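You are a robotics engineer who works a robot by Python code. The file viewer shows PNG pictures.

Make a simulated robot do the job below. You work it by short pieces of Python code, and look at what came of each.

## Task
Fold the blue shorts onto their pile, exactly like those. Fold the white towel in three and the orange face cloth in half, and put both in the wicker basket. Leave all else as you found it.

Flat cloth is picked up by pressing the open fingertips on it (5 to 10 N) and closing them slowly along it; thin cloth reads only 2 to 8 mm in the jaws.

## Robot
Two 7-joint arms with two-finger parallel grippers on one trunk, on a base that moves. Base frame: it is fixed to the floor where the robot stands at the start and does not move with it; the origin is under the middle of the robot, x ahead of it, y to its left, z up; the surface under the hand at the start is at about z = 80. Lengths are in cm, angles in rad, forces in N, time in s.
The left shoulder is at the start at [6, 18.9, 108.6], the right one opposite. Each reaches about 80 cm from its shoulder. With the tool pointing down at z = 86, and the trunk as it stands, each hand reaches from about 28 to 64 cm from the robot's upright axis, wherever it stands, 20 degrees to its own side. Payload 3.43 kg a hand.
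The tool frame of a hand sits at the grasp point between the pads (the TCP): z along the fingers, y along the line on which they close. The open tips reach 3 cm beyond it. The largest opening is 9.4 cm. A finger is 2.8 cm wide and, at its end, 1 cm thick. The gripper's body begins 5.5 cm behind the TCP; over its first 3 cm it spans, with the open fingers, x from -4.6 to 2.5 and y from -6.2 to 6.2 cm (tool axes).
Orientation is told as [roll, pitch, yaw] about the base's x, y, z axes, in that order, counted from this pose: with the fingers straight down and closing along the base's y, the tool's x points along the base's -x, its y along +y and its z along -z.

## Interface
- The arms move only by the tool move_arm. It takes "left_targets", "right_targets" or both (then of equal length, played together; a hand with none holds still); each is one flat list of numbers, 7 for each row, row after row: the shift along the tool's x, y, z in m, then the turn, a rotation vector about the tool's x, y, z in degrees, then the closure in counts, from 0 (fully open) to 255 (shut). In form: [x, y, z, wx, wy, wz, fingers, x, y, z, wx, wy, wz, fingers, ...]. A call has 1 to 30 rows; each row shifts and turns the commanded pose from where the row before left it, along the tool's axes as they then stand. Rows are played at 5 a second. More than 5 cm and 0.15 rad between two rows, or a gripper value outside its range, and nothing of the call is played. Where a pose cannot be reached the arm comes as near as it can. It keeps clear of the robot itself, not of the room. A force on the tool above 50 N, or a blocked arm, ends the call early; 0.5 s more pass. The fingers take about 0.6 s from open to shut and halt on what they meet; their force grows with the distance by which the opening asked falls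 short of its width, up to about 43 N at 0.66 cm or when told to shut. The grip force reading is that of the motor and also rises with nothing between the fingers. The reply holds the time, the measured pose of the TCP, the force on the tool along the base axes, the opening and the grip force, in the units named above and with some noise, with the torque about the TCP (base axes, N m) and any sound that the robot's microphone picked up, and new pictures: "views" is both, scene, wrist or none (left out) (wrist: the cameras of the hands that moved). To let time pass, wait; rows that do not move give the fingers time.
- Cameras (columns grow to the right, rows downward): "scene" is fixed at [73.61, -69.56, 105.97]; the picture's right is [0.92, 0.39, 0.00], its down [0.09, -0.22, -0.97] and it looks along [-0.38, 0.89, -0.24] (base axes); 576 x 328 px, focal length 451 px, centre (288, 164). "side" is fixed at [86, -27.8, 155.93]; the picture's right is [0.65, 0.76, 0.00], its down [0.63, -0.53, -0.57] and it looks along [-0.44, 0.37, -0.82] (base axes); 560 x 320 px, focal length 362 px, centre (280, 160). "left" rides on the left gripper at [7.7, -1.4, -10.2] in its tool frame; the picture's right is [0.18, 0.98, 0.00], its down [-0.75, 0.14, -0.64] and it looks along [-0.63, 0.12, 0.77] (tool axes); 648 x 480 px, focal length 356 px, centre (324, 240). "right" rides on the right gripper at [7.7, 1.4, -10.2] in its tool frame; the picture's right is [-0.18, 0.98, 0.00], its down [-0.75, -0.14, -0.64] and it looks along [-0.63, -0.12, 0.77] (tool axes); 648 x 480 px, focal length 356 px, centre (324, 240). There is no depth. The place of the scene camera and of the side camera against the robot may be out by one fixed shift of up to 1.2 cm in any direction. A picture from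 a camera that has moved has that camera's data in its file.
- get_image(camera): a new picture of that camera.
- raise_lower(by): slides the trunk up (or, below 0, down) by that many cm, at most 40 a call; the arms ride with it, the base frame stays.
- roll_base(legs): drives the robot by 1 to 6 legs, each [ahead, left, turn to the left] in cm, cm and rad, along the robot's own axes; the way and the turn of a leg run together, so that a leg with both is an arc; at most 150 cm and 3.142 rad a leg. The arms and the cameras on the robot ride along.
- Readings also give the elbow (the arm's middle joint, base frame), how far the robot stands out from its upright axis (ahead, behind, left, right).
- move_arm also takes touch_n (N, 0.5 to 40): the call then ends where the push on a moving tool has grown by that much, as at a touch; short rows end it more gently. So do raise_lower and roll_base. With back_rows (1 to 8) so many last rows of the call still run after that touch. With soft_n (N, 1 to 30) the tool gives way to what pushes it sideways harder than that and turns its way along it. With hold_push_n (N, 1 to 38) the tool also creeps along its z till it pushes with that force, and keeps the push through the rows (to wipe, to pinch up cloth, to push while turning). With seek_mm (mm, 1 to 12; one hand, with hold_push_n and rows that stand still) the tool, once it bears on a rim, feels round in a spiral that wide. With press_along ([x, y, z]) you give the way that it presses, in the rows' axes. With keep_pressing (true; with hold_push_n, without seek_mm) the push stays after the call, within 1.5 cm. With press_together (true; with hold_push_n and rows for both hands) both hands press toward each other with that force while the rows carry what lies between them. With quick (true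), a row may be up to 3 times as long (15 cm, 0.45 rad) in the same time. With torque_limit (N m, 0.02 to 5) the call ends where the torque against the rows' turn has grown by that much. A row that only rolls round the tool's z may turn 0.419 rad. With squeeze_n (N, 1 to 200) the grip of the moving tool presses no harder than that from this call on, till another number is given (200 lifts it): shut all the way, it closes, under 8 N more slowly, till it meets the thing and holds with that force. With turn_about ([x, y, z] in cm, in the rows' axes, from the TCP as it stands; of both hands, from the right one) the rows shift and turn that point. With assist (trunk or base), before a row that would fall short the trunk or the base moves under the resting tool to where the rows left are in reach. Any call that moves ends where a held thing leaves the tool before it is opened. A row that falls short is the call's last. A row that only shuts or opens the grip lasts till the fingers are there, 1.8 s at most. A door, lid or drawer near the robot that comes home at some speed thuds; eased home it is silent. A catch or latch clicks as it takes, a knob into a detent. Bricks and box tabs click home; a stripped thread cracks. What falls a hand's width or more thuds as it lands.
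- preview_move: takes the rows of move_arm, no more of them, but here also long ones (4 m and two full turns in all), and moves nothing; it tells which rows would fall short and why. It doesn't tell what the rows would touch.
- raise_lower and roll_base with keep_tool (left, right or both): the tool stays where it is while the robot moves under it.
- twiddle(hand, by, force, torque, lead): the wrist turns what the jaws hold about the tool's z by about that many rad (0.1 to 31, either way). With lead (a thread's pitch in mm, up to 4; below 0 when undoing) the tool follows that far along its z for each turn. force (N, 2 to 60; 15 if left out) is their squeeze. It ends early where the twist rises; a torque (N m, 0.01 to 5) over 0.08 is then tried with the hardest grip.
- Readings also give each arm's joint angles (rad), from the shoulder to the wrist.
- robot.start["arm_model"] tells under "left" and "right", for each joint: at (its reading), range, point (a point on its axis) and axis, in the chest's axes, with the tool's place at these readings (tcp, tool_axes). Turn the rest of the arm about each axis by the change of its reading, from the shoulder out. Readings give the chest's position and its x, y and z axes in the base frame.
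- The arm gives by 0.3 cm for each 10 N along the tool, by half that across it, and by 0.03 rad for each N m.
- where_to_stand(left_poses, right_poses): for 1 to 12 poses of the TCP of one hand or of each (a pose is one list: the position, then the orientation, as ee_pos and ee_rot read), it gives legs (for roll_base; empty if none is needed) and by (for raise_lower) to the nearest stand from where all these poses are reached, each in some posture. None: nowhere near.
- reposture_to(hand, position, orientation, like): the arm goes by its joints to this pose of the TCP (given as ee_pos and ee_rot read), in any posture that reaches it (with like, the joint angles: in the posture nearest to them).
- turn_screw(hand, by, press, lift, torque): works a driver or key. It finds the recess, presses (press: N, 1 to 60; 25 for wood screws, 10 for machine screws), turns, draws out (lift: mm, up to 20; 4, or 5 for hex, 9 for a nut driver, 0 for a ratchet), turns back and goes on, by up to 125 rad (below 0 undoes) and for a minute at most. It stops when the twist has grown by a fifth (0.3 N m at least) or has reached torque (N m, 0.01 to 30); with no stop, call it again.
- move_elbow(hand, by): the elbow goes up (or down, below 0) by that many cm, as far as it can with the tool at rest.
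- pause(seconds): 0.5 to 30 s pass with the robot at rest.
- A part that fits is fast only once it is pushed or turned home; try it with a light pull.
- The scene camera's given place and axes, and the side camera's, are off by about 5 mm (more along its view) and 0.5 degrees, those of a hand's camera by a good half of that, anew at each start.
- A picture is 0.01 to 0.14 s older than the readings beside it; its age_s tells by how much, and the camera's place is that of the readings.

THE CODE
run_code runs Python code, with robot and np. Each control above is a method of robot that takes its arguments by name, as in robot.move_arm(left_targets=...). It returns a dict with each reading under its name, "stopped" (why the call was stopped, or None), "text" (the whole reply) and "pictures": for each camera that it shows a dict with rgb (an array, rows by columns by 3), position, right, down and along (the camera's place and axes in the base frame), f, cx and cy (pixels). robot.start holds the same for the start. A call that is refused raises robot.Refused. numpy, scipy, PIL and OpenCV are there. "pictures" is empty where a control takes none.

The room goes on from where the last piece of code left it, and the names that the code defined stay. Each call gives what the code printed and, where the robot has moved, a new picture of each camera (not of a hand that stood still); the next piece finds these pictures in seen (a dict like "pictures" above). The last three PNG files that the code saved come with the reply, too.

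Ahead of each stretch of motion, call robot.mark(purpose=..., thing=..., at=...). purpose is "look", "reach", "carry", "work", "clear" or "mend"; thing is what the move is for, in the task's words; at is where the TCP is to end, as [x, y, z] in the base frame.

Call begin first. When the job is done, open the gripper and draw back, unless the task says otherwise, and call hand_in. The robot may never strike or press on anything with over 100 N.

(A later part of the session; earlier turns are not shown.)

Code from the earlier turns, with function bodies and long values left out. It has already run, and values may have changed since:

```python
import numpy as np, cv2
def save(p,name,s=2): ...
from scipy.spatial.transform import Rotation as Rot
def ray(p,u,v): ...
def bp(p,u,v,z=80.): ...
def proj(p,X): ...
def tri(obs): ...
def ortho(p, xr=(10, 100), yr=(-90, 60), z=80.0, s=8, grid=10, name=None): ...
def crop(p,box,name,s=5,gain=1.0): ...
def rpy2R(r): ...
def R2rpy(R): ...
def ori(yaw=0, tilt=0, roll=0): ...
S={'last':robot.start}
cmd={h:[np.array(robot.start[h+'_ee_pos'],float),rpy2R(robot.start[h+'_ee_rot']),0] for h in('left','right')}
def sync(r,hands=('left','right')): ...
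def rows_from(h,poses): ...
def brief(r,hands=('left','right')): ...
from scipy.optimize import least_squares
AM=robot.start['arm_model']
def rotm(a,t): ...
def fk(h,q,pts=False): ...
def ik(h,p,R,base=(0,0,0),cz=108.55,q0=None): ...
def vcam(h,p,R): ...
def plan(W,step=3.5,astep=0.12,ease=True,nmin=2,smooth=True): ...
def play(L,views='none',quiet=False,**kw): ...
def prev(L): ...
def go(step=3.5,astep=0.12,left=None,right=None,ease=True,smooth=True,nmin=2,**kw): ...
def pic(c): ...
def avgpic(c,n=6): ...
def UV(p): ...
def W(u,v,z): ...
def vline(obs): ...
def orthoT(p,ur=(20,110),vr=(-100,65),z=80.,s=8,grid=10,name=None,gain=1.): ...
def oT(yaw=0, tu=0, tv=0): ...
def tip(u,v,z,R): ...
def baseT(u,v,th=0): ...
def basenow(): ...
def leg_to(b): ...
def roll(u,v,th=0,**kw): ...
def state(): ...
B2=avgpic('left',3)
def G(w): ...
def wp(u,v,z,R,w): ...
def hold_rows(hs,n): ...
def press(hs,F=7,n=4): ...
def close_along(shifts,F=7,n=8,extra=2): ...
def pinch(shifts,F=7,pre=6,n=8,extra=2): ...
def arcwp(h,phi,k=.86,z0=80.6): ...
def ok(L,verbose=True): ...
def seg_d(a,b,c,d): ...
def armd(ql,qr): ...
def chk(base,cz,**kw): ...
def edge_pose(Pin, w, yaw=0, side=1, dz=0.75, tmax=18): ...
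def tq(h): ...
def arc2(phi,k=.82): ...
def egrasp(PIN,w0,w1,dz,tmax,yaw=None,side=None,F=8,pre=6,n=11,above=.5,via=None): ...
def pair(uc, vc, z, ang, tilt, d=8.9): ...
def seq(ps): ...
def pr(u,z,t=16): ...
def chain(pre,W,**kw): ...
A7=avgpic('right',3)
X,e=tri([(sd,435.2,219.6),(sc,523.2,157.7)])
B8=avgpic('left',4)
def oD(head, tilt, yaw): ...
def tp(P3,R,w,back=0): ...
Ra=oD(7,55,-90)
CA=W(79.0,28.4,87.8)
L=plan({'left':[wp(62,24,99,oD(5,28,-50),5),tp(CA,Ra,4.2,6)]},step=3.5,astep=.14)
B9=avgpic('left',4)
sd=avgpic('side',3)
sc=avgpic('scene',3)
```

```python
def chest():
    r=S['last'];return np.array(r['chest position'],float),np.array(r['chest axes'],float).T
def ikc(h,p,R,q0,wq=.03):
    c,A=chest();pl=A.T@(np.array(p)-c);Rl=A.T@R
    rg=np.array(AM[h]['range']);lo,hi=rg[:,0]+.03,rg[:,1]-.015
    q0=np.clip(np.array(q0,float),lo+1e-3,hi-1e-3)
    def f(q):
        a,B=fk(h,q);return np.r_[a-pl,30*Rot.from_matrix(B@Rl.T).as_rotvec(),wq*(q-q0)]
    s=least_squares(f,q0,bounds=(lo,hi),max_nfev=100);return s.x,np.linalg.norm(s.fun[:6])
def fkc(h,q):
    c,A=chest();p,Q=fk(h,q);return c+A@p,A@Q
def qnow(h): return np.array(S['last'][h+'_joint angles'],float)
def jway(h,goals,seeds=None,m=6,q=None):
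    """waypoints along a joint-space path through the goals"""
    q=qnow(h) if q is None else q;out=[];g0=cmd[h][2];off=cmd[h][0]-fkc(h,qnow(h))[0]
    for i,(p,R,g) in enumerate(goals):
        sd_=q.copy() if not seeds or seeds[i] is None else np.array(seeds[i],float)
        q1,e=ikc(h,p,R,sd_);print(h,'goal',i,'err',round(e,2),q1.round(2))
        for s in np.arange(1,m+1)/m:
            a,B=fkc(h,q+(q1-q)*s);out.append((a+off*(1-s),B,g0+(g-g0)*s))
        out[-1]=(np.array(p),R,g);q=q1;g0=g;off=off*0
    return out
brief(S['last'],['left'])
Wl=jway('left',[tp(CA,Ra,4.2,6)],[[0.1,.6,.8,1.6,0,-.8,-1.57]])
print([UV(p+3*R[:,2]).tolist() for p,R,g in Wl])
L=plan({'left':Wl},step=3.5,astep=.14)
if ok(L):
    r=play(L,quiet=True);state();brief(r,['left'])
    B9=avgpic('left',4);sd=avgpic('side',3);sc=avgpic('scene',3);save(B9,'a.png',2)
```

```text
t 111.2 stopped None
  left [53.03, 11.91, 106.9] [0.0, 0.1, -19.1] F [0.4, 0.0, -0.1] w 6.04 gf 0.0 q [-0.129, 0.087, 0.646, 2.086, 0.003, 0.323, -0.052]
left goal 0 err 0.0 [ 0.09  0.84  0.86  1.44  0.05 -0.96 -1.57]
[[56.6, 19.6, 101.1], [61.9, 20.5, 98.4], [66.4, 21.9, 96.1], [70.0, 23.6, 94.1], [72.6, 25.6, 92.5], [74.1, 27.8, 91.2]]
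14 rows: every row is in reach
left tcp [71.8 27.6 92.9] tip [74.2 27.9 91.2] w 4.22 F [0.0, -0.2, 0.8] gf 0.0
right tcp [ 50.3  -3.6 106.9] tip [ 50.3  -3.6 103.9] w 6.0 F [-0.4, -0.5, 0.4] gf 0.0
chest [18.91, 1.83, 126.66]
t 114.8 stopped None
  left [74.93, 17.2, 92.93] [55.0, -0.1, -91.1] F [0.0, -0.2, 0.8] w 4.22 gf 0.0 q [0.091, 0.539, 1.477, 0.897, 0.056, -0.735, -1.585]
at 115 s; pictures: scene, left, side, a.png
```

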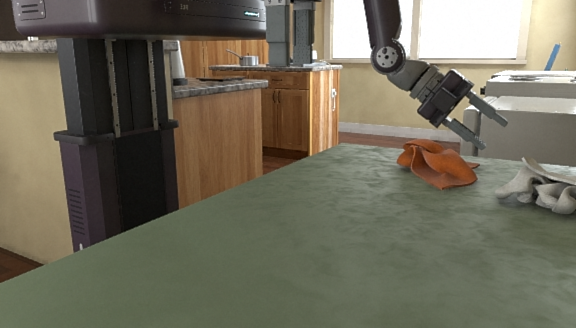

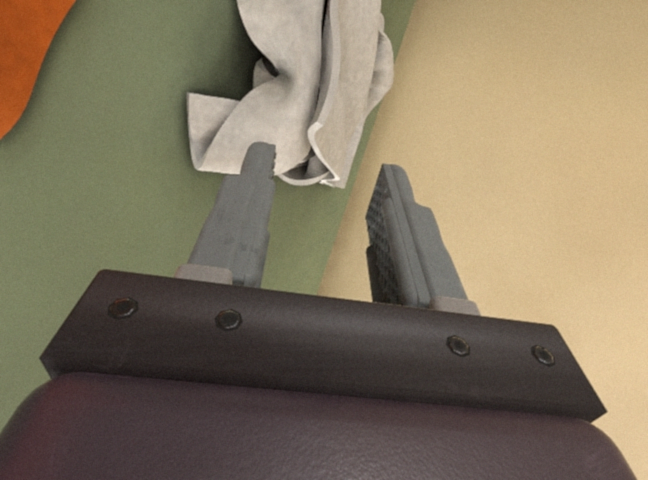

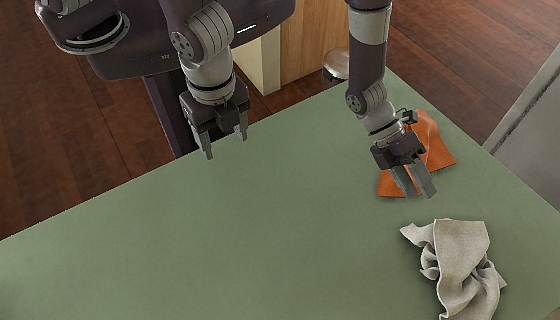

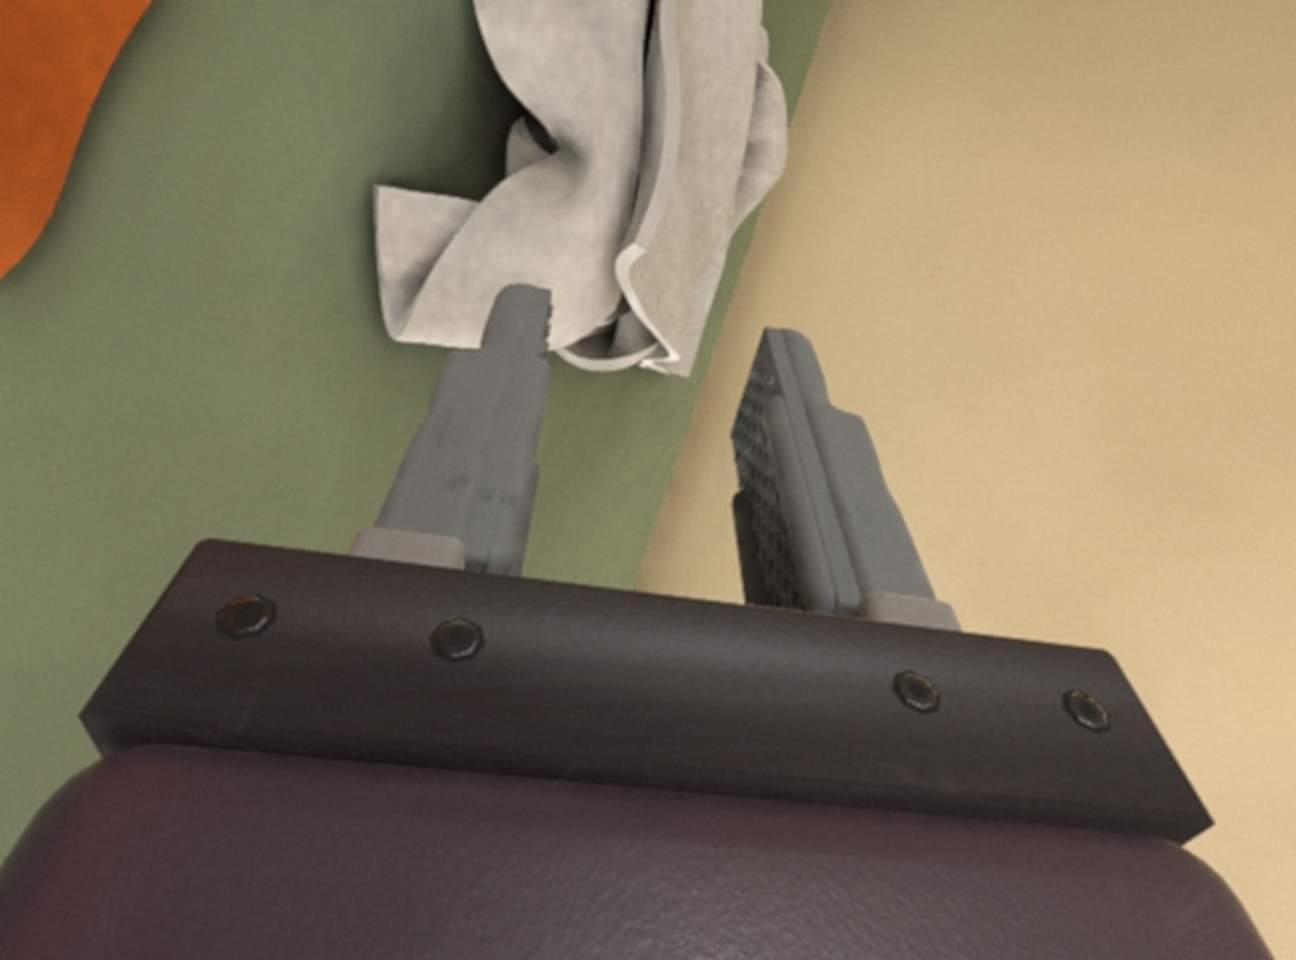

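```python
def intool(h,X):
    r=S['last'];return (rpy2R(r[h+'_ee_rot']).T@(np.array(X)-r[h+'_ee_pos'])).round(2)
X,e=tri([(B9,319,123),(B2,490+1015/7,150+590/7)]);print('hand cams',UV(X),e,intool('left',X))
X,e=tri([(B9,319,123),(sd,435.2,219.6),(sc,523.2,157.7)]);print('all',UV(X),e,intool('left',X))
crop(sc,(430,70,576,220),'a.png',7,1.3);crop(sd,(370,140,520,290),'b.png',7,1.15)
r=S['last'];R=rpy2R(r['left_ee_rot']);p=np.array(r['left_ee_pos'])
for s in(1,-1):
  for x in(-1.4,1.4):
    T=p+R@[x,s*2.1,3];print(s,x,UV(T),((proj(sc,T)[0]-[430,70])*7).round(),((proj(sd,T)[0]-[370,140])*7).round(),(proj(B9,T)[0]*2).round())
```

```text
hand cams [78.9 28.6 87.6] [[1.6, -0.2], [-0.3, -0.8]] [ 0.14 -0.25  9.01]
all [78.4 28.9 87.9] [[1.7, -2.2], [-0.4, 0.7], [-0.7, -0.4]] [ 0.49 -0.31  8.4 ]
1 -1.4 [75.6 26.6 92.9] [539. 415.] [386. 445.] [729. 431.]
1 1.4 [75.2 29.4 92.9] [536. 398.] [448. 390.] [763. 321.]
-1 -1.4 [73.2 26.3 89.5] [417. 543.] [282. 444.] [545. 403.]
-1 1.4 [72.8 29.1 89.5] [418. 523.] [342. 392.] [558. 286.]
at 115 s; pictures: a.png, b.png
```

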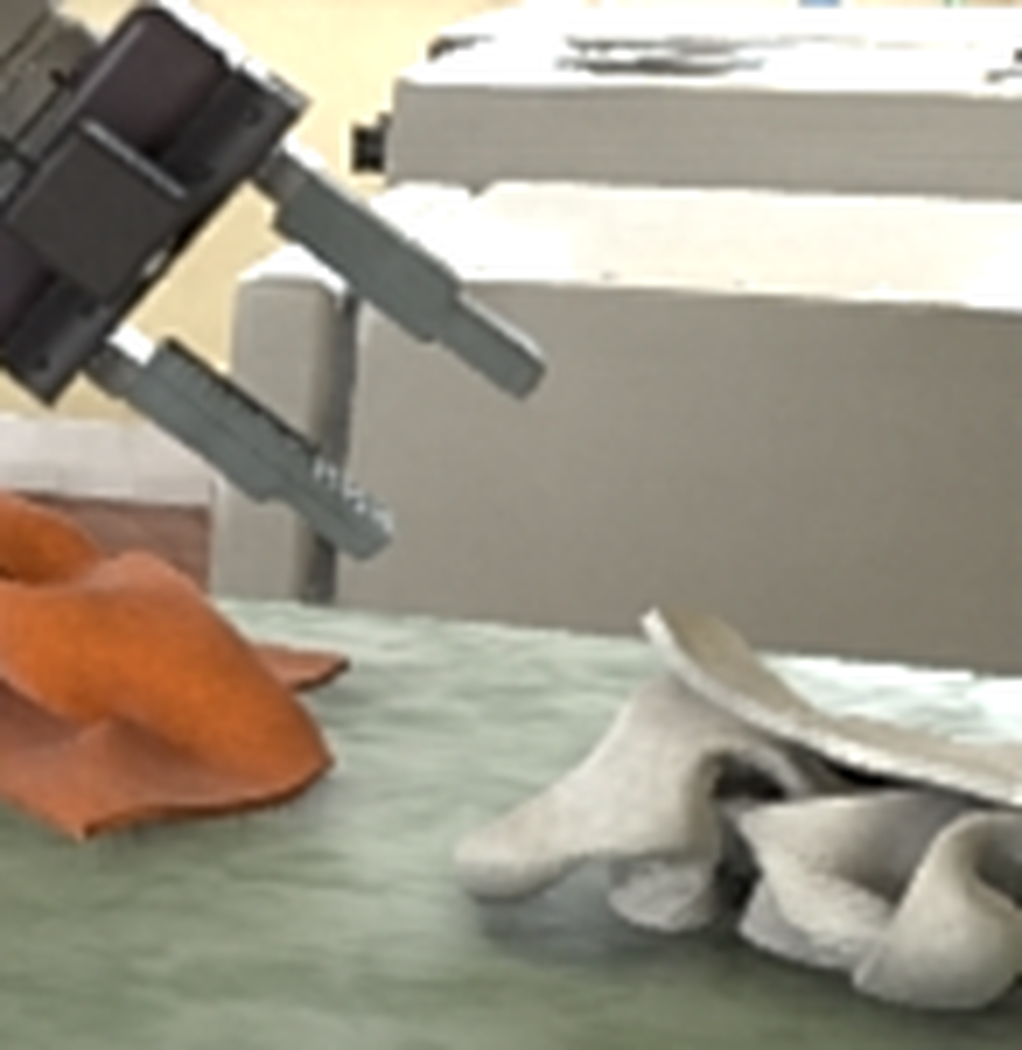

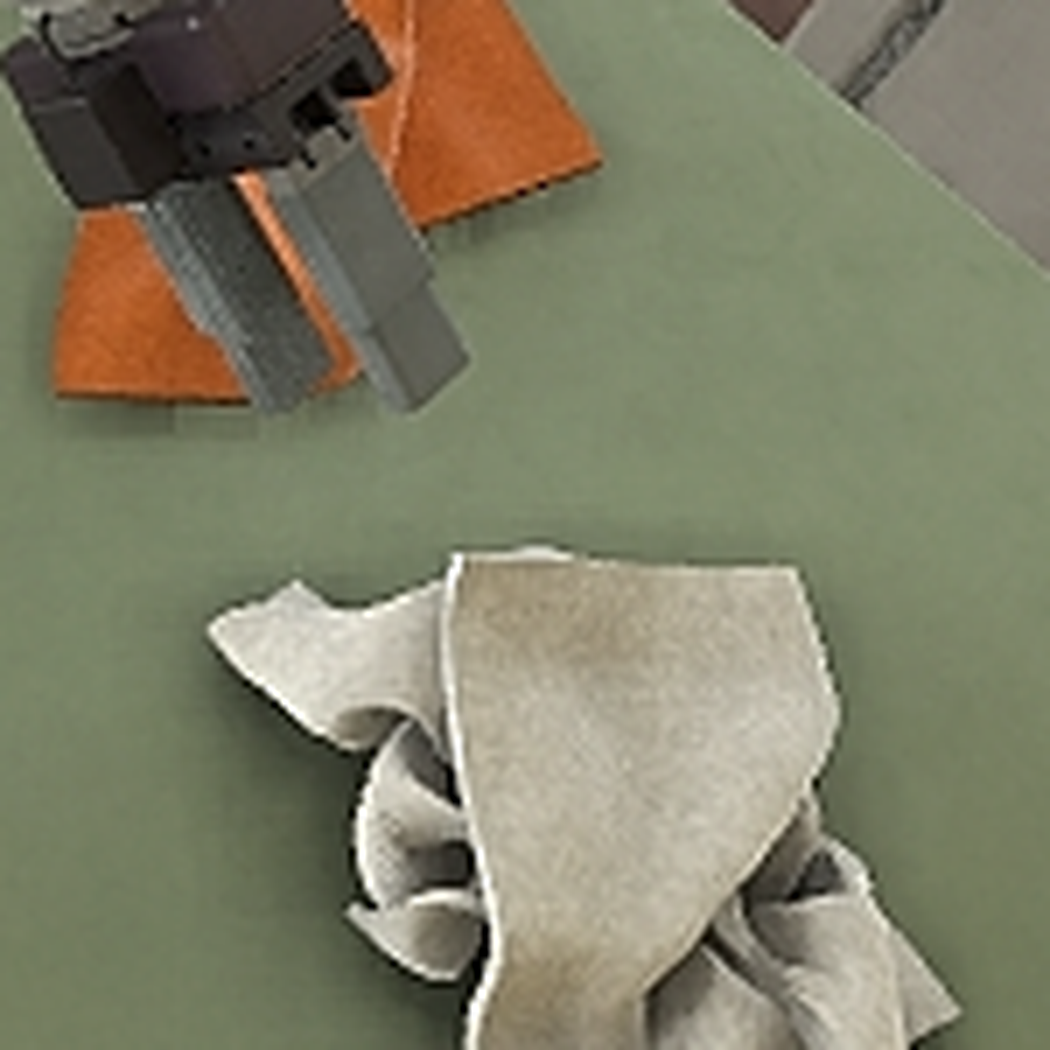

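```python
sync(S['last']);p,R,g=cmd['left']
L=plan({'left':[(p+R@[.2,.9,4],R,g),(p+R@[.2,.9,9.2],R,g)]},step=2.0)
q=L['left'][-1][0]
L['left']+=[(q+R@[0,-1.6*s,0],R,g+(255-g)*s) for s in(.25,.5,.75,1,1,1)]
if ok(L): r=play(L,quiet=True);state();print(r['stopped'])
sc=avgpic('scene',3);crop(sc,(430,70,576,220),'a.png',6,1.3)
```

```text
13 rows: every row is in reach
left tcp [78.8 28.6 87.1] tip [81.3 28.9 85.4] w 0.34 F [0.4, -0.2, 0.9] gf 12.0
right tcp [ 50.3  -3.6 106.9] tip [ 50.3  -3.6 103.9] w 6.0 F [-0.3, -0.3, 0.7] gf 0.1
chest [18.93, 1.82, 126.65]
None
at 118 s; pictures: scene, left, side, a.png
```

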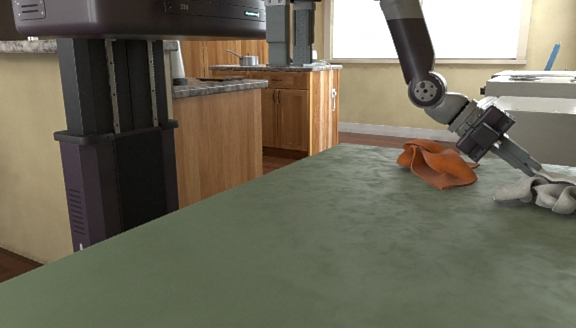

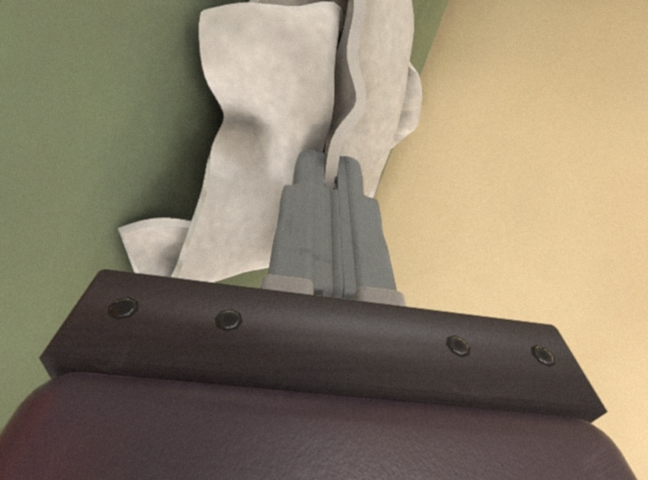

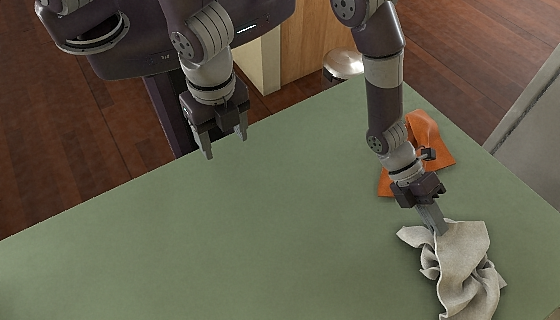

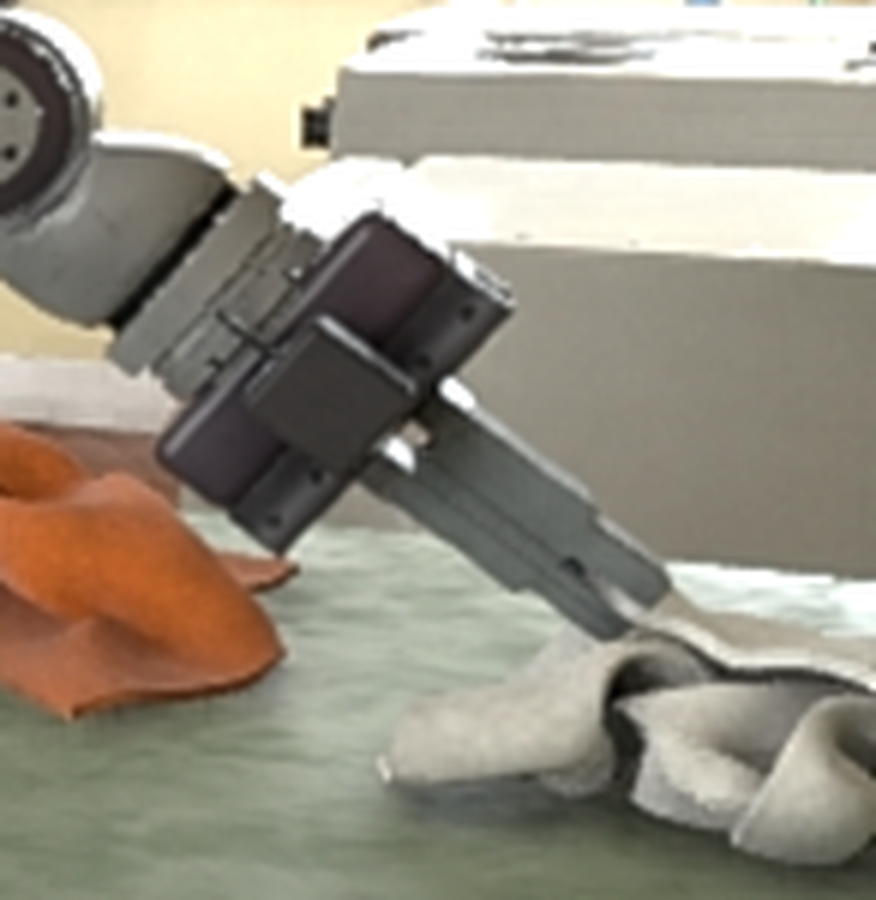

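```python
sync(S['last'])
goals=[wp(82,24,108,oD(0,60,-90),0),wp(72,9,140,oD(-17,68,-90),0)]
Wl=jway('left',goals,[[0,.5,.5,1.5,0,0,-1.57],[-.3,-.1,.3,1.5,0,.3,-1.57]],m=4)
print([UV(p+3*R[:,2]).tolist() for p,R,g in Wl])
L=plan({'left':Wl},step=3.8,astep=.14)
robot.mark(purpose='work',thing='white towel',at=goals[-1][0].tolist())
if ok(L):
    r=play(L,quiet=True);state();brief(r,['left'])
```

```text
left goal 0 err 0.0 [ 0.03  0.48  0.71  1.56 -0.03 -0.65 -1.56]
left goal 1 err 0.0 [-0.28 -0.28  0.44  1.84 -0.08 -0.05 -1.49]
[[83.2, 27.8, 90.7], [84.0, 26.6, 96.4], [83.6, 25.3, 102.3], [82.0, 24.0, 108.0], [82.4, 19.4, 116.7], [80.7, 15.2, 125.2], [77.1, 11.6, 133.1], [72.0, 9.0, 140.0]]
18 rows: every row is in reach
left tcp [ 69.3   9.9 141.1] tip [ 71.9   9.1 140. ] w 0.34 F [0.3, -0.5, -0.3] gf 12.2
right tcp [ 50.3  -3.6 106.9] tip [ 50.3  -3.6 103.9] w 6.0 F [-0.2, -0.4, 0.4] gf 0.0
chest [18.8, 1.8, 126.99]
t 121.6 stopped None
  left [69.99, 0.08, 141.14] [67.9, -0.2, -115.1] F [0.3, -0.5, -0.3] w 0.34 gf 12.2 q [-0.269, -0.286, 0.457, 1.841, -0.25, -0.058, -1.325]
at 122 s; pictures: scene, left, side
```

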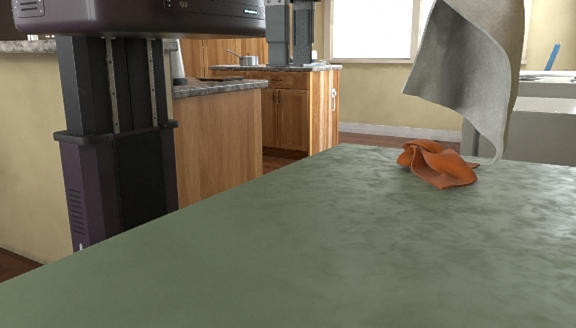

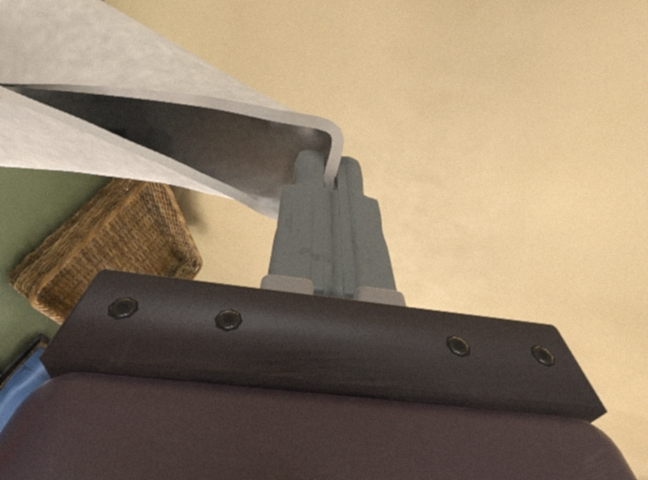

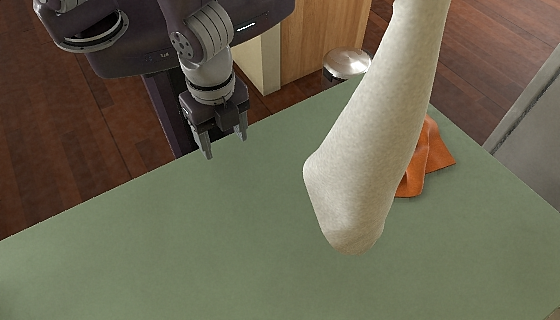

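```python
sd=avgpic('side',3);sc=avgpic('scene',3);B9=avgpic('left',3)
crop(sc,(380,0,560,200),'a.png',6,1.3);crop(sd,(280,0,480,270),'b.png',4,1.15)
for u,v in[(403,93),(465,160),(437,0),(523,0)]: print((u,v),[UV(np.array(sc['position'])+ray(sc,u,v)*t).tolist() for t in(58,64,70)])
```

```text
(403, 93) [[65.3, -0.7, 100.7], [63.5, 5.2, 100.2], [61.7, 11.2, 99.7]]
(465, 160) [[73.2, 1.6, 92.4], [72.2, 7.8, 91.0], [71.3, 14.0, 89.6]]
(437, 0) [[67.5, 4.0, 112.4], [66.0, 10.5, 113.0], [64.4, 17.0, 113.7]]
(523, 0) [[77.0, 9.7, 112.4], [76.5, 16.8, 113.0], [75.9, 23.8, 113.7]]
at 125 s; pictures: a.png, b.png
```

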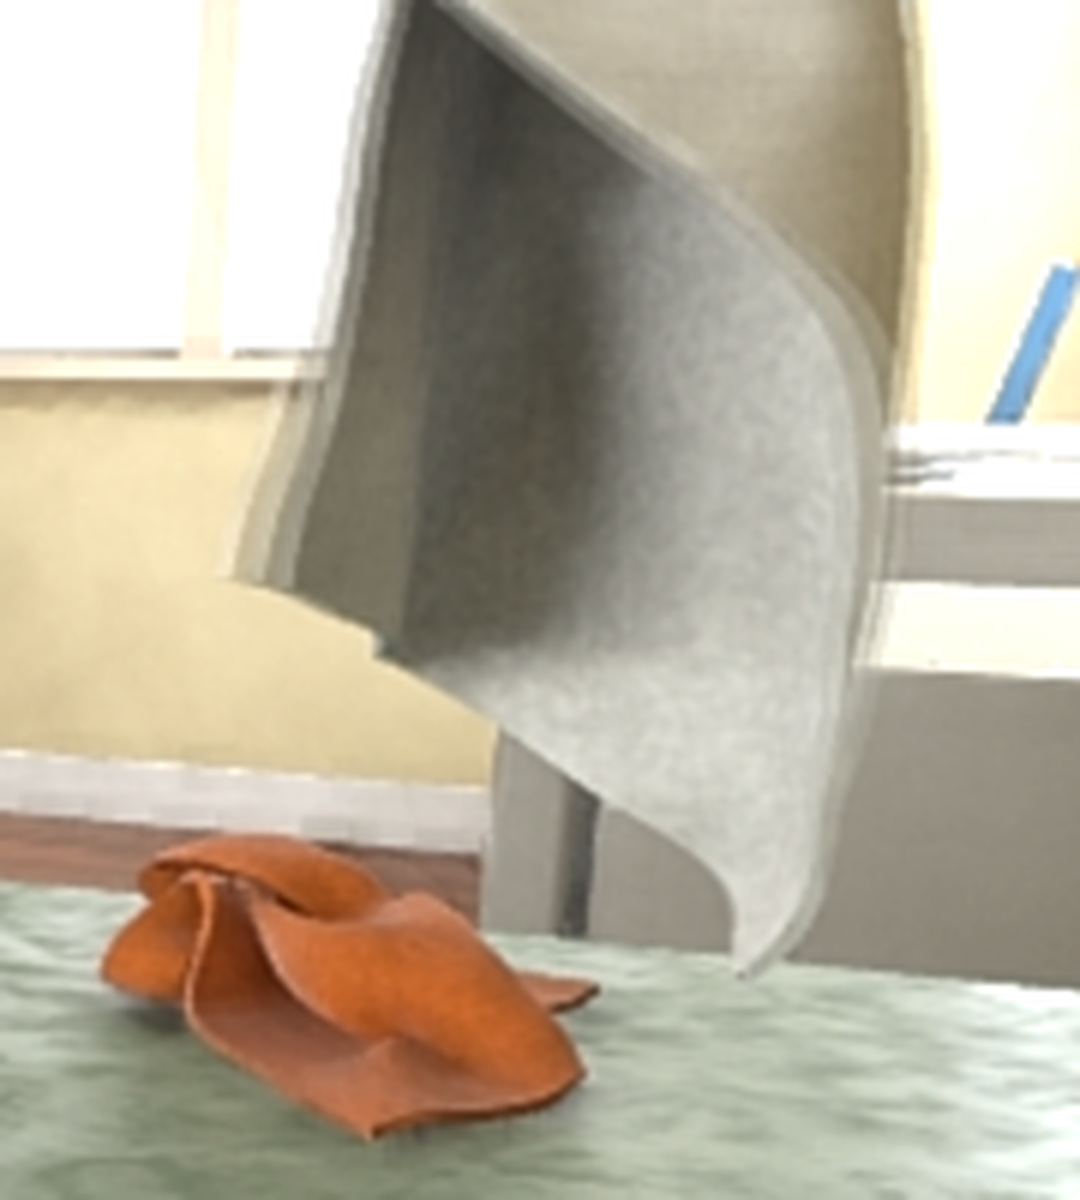

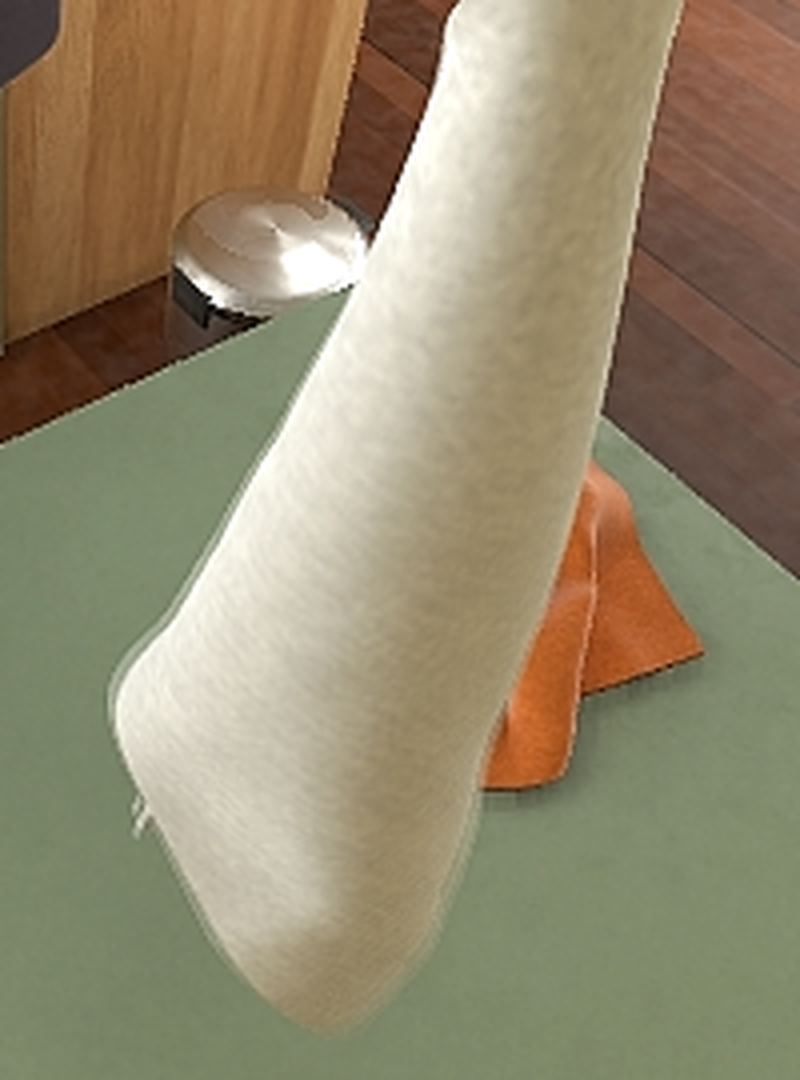

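```python
import time;time.sleep(1.5)
r=robot.get_image(camera='scene');print(r.get('clock'));sc=r['pictures']['scene'];sd=pic('side');B9=pic('left')
crop(sc,(380,0,560,200),'a.png',5,1.3);crop(sd,(280,0,480,270),'b.png',4,1.15);crop(B9,(0,0,400,300),'c.png',3,1.0)
print([UV(bp(sd,392,6,z)).tolist() for z in(110,114,118,122)])
```

```text
None
[[39.7, 44.8, 110.0], [44.0, 39.5, 114.0], [48.3, 34.3, 118.0], [52.6, 29.0, 122.0]]
at 127 s; pictures: a.png, b.png, c.png
```

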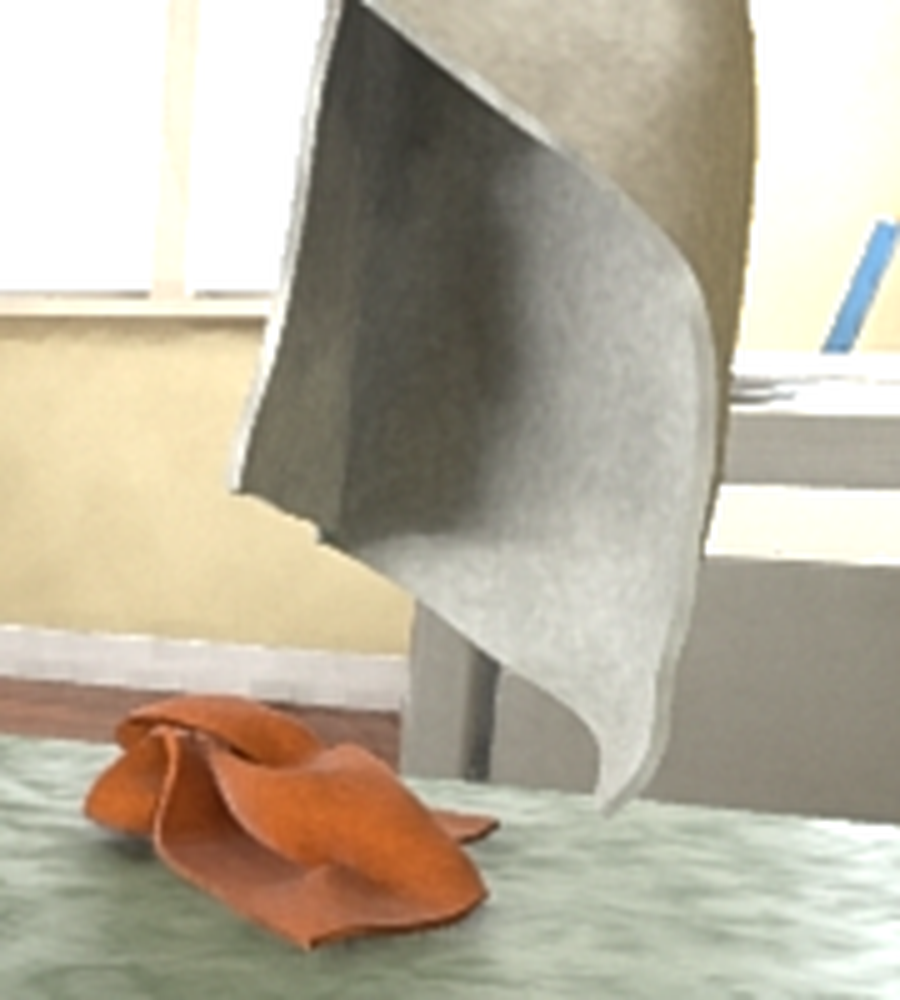

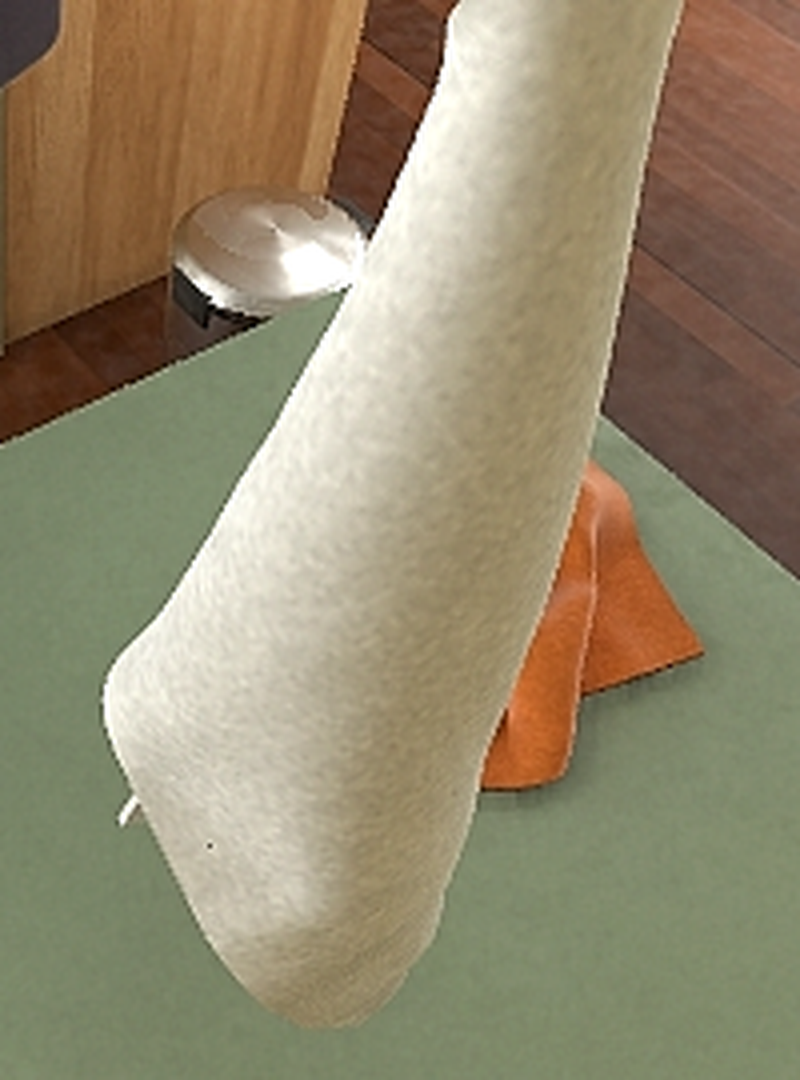

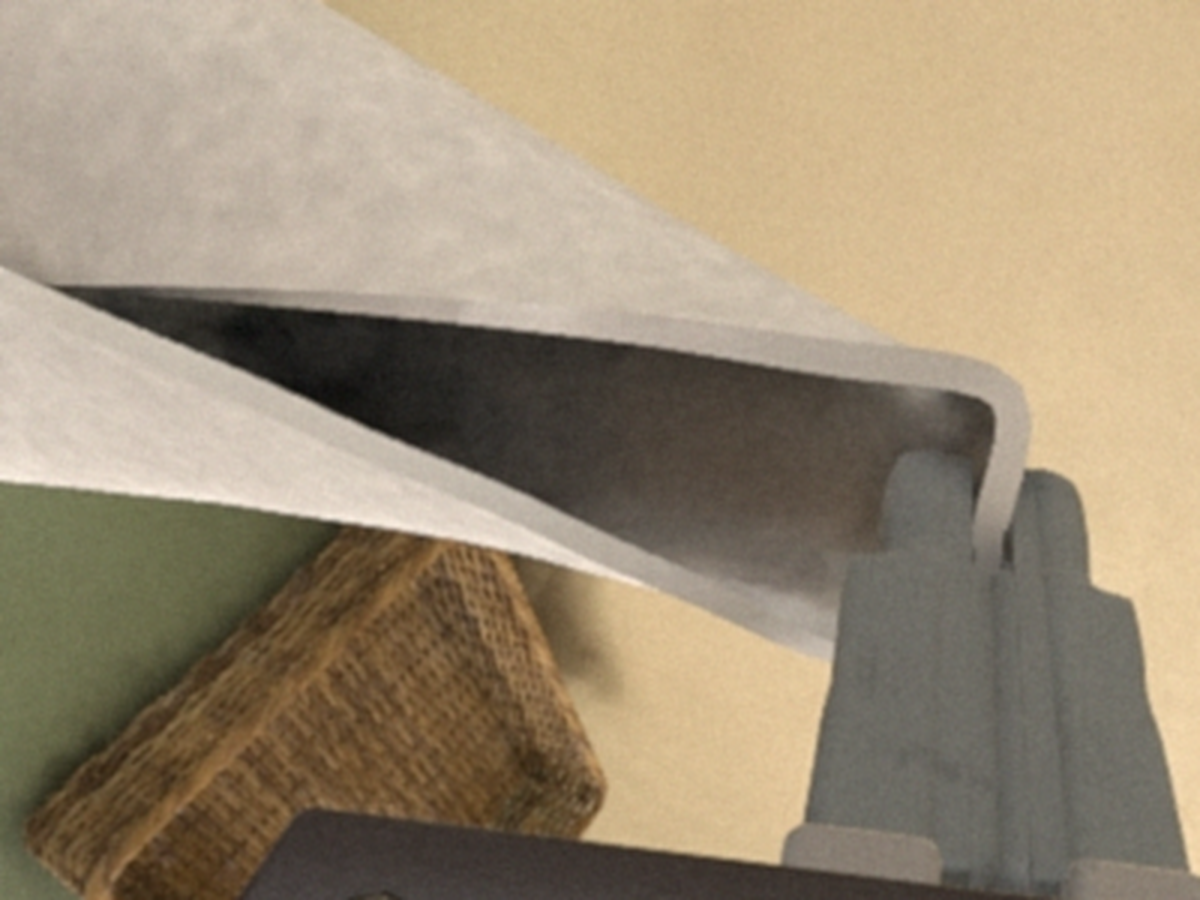

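```python
sync(S['last'])
goals=[wp(57,-3,106,oD(18,82,0),4.5)]
Wr=jway('right',goals,[[-.3,.3,1.0,1.8,0,-1.4,0]],m=6)
print([UV(p+3*R[:,2]).tolist() for p,R,g in Wr])
L=plan({'right':Wr},step=3.8,astep=.14)
robot.mark(purpose='reach',thing='white towel',at=W(64,8,112).tolist())
if ok(L):
    r=play(L,quiet=True);state();brief(r,['right'])
```

```text
right goal 0 err 0.0 [-0.39  0.39  1.39  1.83  0.07 -1.9   0.03]
[[54.2, -2.1, 100.8], [57.3, -1.1, 99.1], [59.4, -0.7, 98.9], [60.1, -0.9, 100.1], [59.4, -1.7, 102.5], [57.0, -3.0, 106.0]]
12 rows: right hand would fall short: row 11, 12 (row 11: the arm would meet the robot's body; short by 1.7 cm and 0.105 rad; the last pose is in reach with the trunk moved by 10.0 cm; with assist the robot looks for a place from which the rows are in reach)
at 128 s; pictures: scene, side
```

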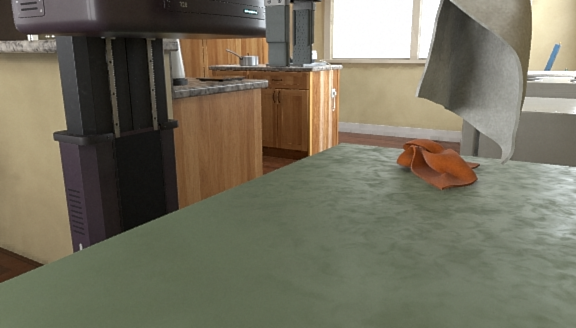

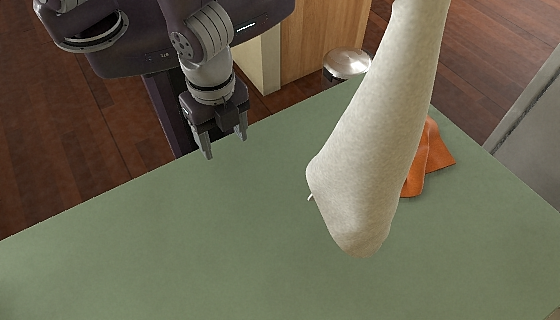

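```python
sync(S['last'])
goals=[wp(60,-8,108,oD(28,72,0),4.5)]
Wr=jway('right',goals,[[-.1,.3,1.0,1.8,.5,-1.4,0]],m=6)
print([UV(p+3*R[:,2]).tolist() for p,R,g in Wr])
print(np.round(proj(vcam('right',*goals[0][:2]),[W(66,12,114),W(66,4,100),W(72,9,125),W(76,10,88)])[0]))
L=plan({'right':Wr},step=3.8,astep=.14)
if ok(L):
    r=play(L,quiet=True);state();brief(r,['right'])
```

```text
right goal 0 err 0.0 [ 0.23  0.25  1.12  2.03 -0.69 -1.45 -0.17]
[[54.5, -5.5, 102.0], [57.6, -6.7, 101.1], [59.7, -7.4, 101.2], [60.7, -7.5, 102.4], [60.8, -7.6, 104.7], [60.0, -8.0, 108.0]]
[[ 524.  184.]
 [ 438.   -8.]
 [ 449.  285.]
 [ 401. -148.]]
12 rows: every row is in reach
left tcp [ 69.3   9.8 141.1] tip [ 72.   9. 140.] w 0.34 F [0.5, 0.0, 0.1] gf 11.6
right tcp [ 57.6  -9.3 108.9] tip [ 60.1  -8.  108. ] w 4.52 F [-2.5, -0.3, -1.8] gf 0.1
chest [18.81, 1.72, 127.0]
t 132.2 stopped None
  right [55.67, -17.3, 108.89] [-0.2, -71.9, 19.9] F [-2.5, -0.3, -1.8] w 4.52 gf 0.1 q [0.213, 0.38, 0.96, 2.131, -0.672, -1.51, -0.216]
at 132 s; pictures: scene, right, side
```

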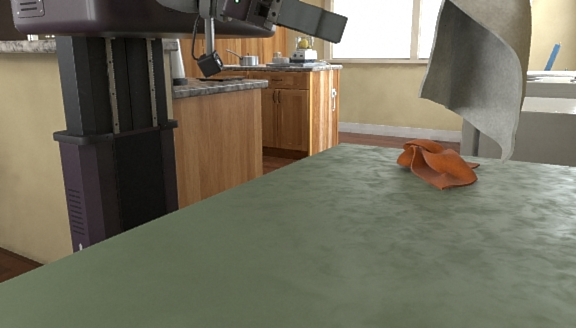

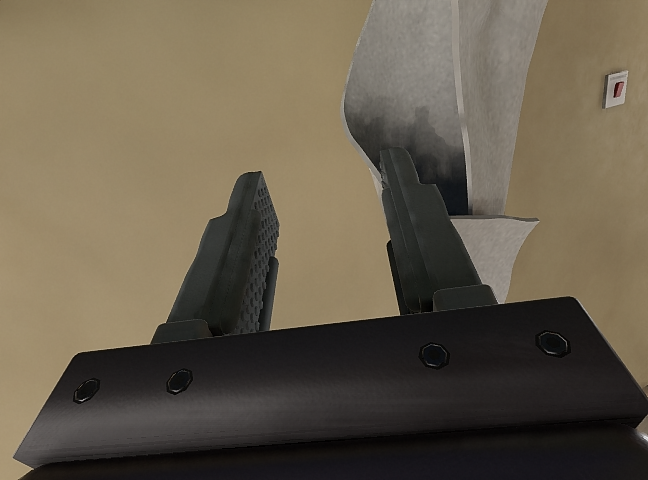

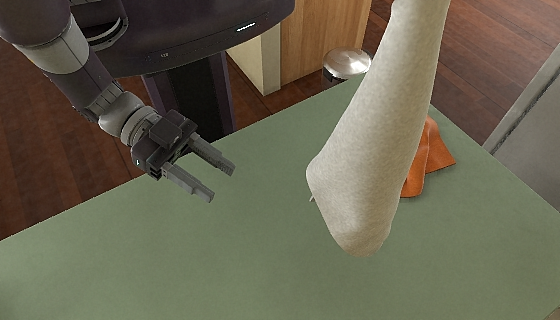

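```python
A9=pic('right')
print([UV(np.array(A9['position'])+ray(A9,539,220)*t).tolist() for t in(24,27,30)])
sync(S['last']);q=qnow('left');print(q)
for goal in [wp(74,12,132,oD(58,60,-90),0),wp(72,14,132,oD(65,55,-90),0),wp(70,14,132,oD(70,45,-90),0)]:
    for sd_ in ([-.6,.2,.3,1.5,1.4,-1.3,-2.5],[-.6,.2,.3,1.5,-1.4,-1.3,0]):
        q1,e=ikc('left',goal[0],goal[1],sd_);print(round(e,2),q1.round(2))
for H,T in((58,60),(65,55)):
    Wl=[wp(72+2*s,9+3*s,140-8*s*s,oD(-17+(H+17)*s,68+(T-68)*s,-90),0) for s in(.25,.5,.75,1)]
    ok(plan({'left':Wl},astep=.08))
```

```text
[[61.6, 7.7, 114.5], [63.5, 10.3, 115.8], [65.5, 13.0, 117.0]]
[-0.264 -0.25   0.394  1.88  -0.319 -0.072 -1.257]
0.0 [-0.62  0.54  0.19  1.2   2.09 -1.46 -2.79]
10.41 [-0.48  0.52 -0.21  1.85 -1.18  0.94  0.51]
0.0 [-0.58  0.52  0.18  1.2   2.2  -1.51 -2.79]
11.24 [-0.44  0.48 -0.21  1.89 -1.07  0.94  0.52]
0.0 [-0.54  0.49  0.15  1.17  2.38 -1.54 -2.83]
11.15 [-0.43  0.44 -0.21  1.9  -0.87  0.94  0.48]
19 rows: every row is in reach
20 rows: every row is in reach
at 132 s; pictures: scene, side
```

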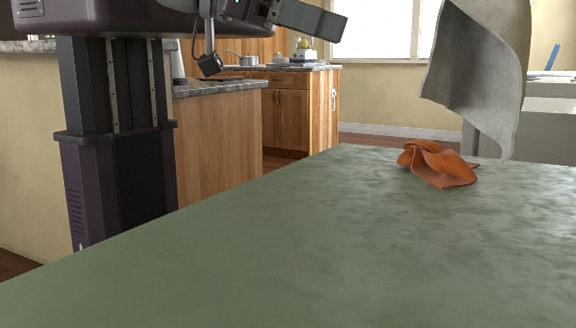

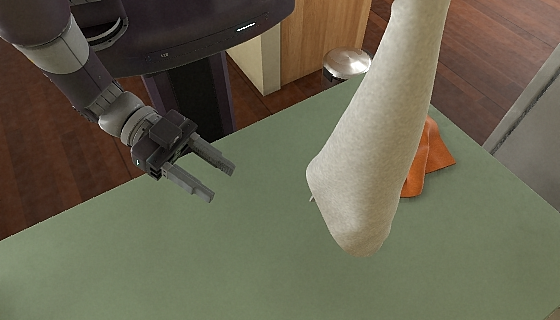

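```python
Wl=[wp(72+2*s,9+3*s,140-9*s**3,oD(-17+82*s,68-13*s,-90),0) for s in(.2,.4,.6,.8,1)]
L=plan({'left':Wl},astep=.08,step=2.5)
robot.mark(purpose='work',thing='white towel',at=Wl[-1][0].tolist())
if ok(L):
    r=play(L,quiet=True);state();brief(r,['left'])
time.sleep(2)
sc=pic('scene');sd=pic('side');A9=pic('right')
crop(sc,(380,0,576,240),'a.png',4,1.3);crop(sd,(240,0,500,300),'b.png',3,1.15);save(A9,'c.png',2)
```

```text
20 rows: every row is in reach
left tcp [ 73.    9.9 132.8] tip [ 74.   12.1 131.1] w 0.34 F [0.4, 0.1, -0.1] gf 11.2
right tcp [ 57.5  -9.4 108.8] tip [ 60.1  -8.  107.9] w 4.52 F [-2.3, 0.2, -1.6] gf 0.1
chest [18.91, 1.64, 127.41]
t 137.7 stopped None
  left [73.65, -0.48, 132.77] [55.5, -0.3, -33.1] F [0.4, 0.1, -0.1] w 0.34 gf 11.2 q [-0.592, 0.794, -0.195, 1.292, 2.19, -1.522, -2.779]
at 140 s; pictures: scene, left, side, a.png, b.png, c.png
```

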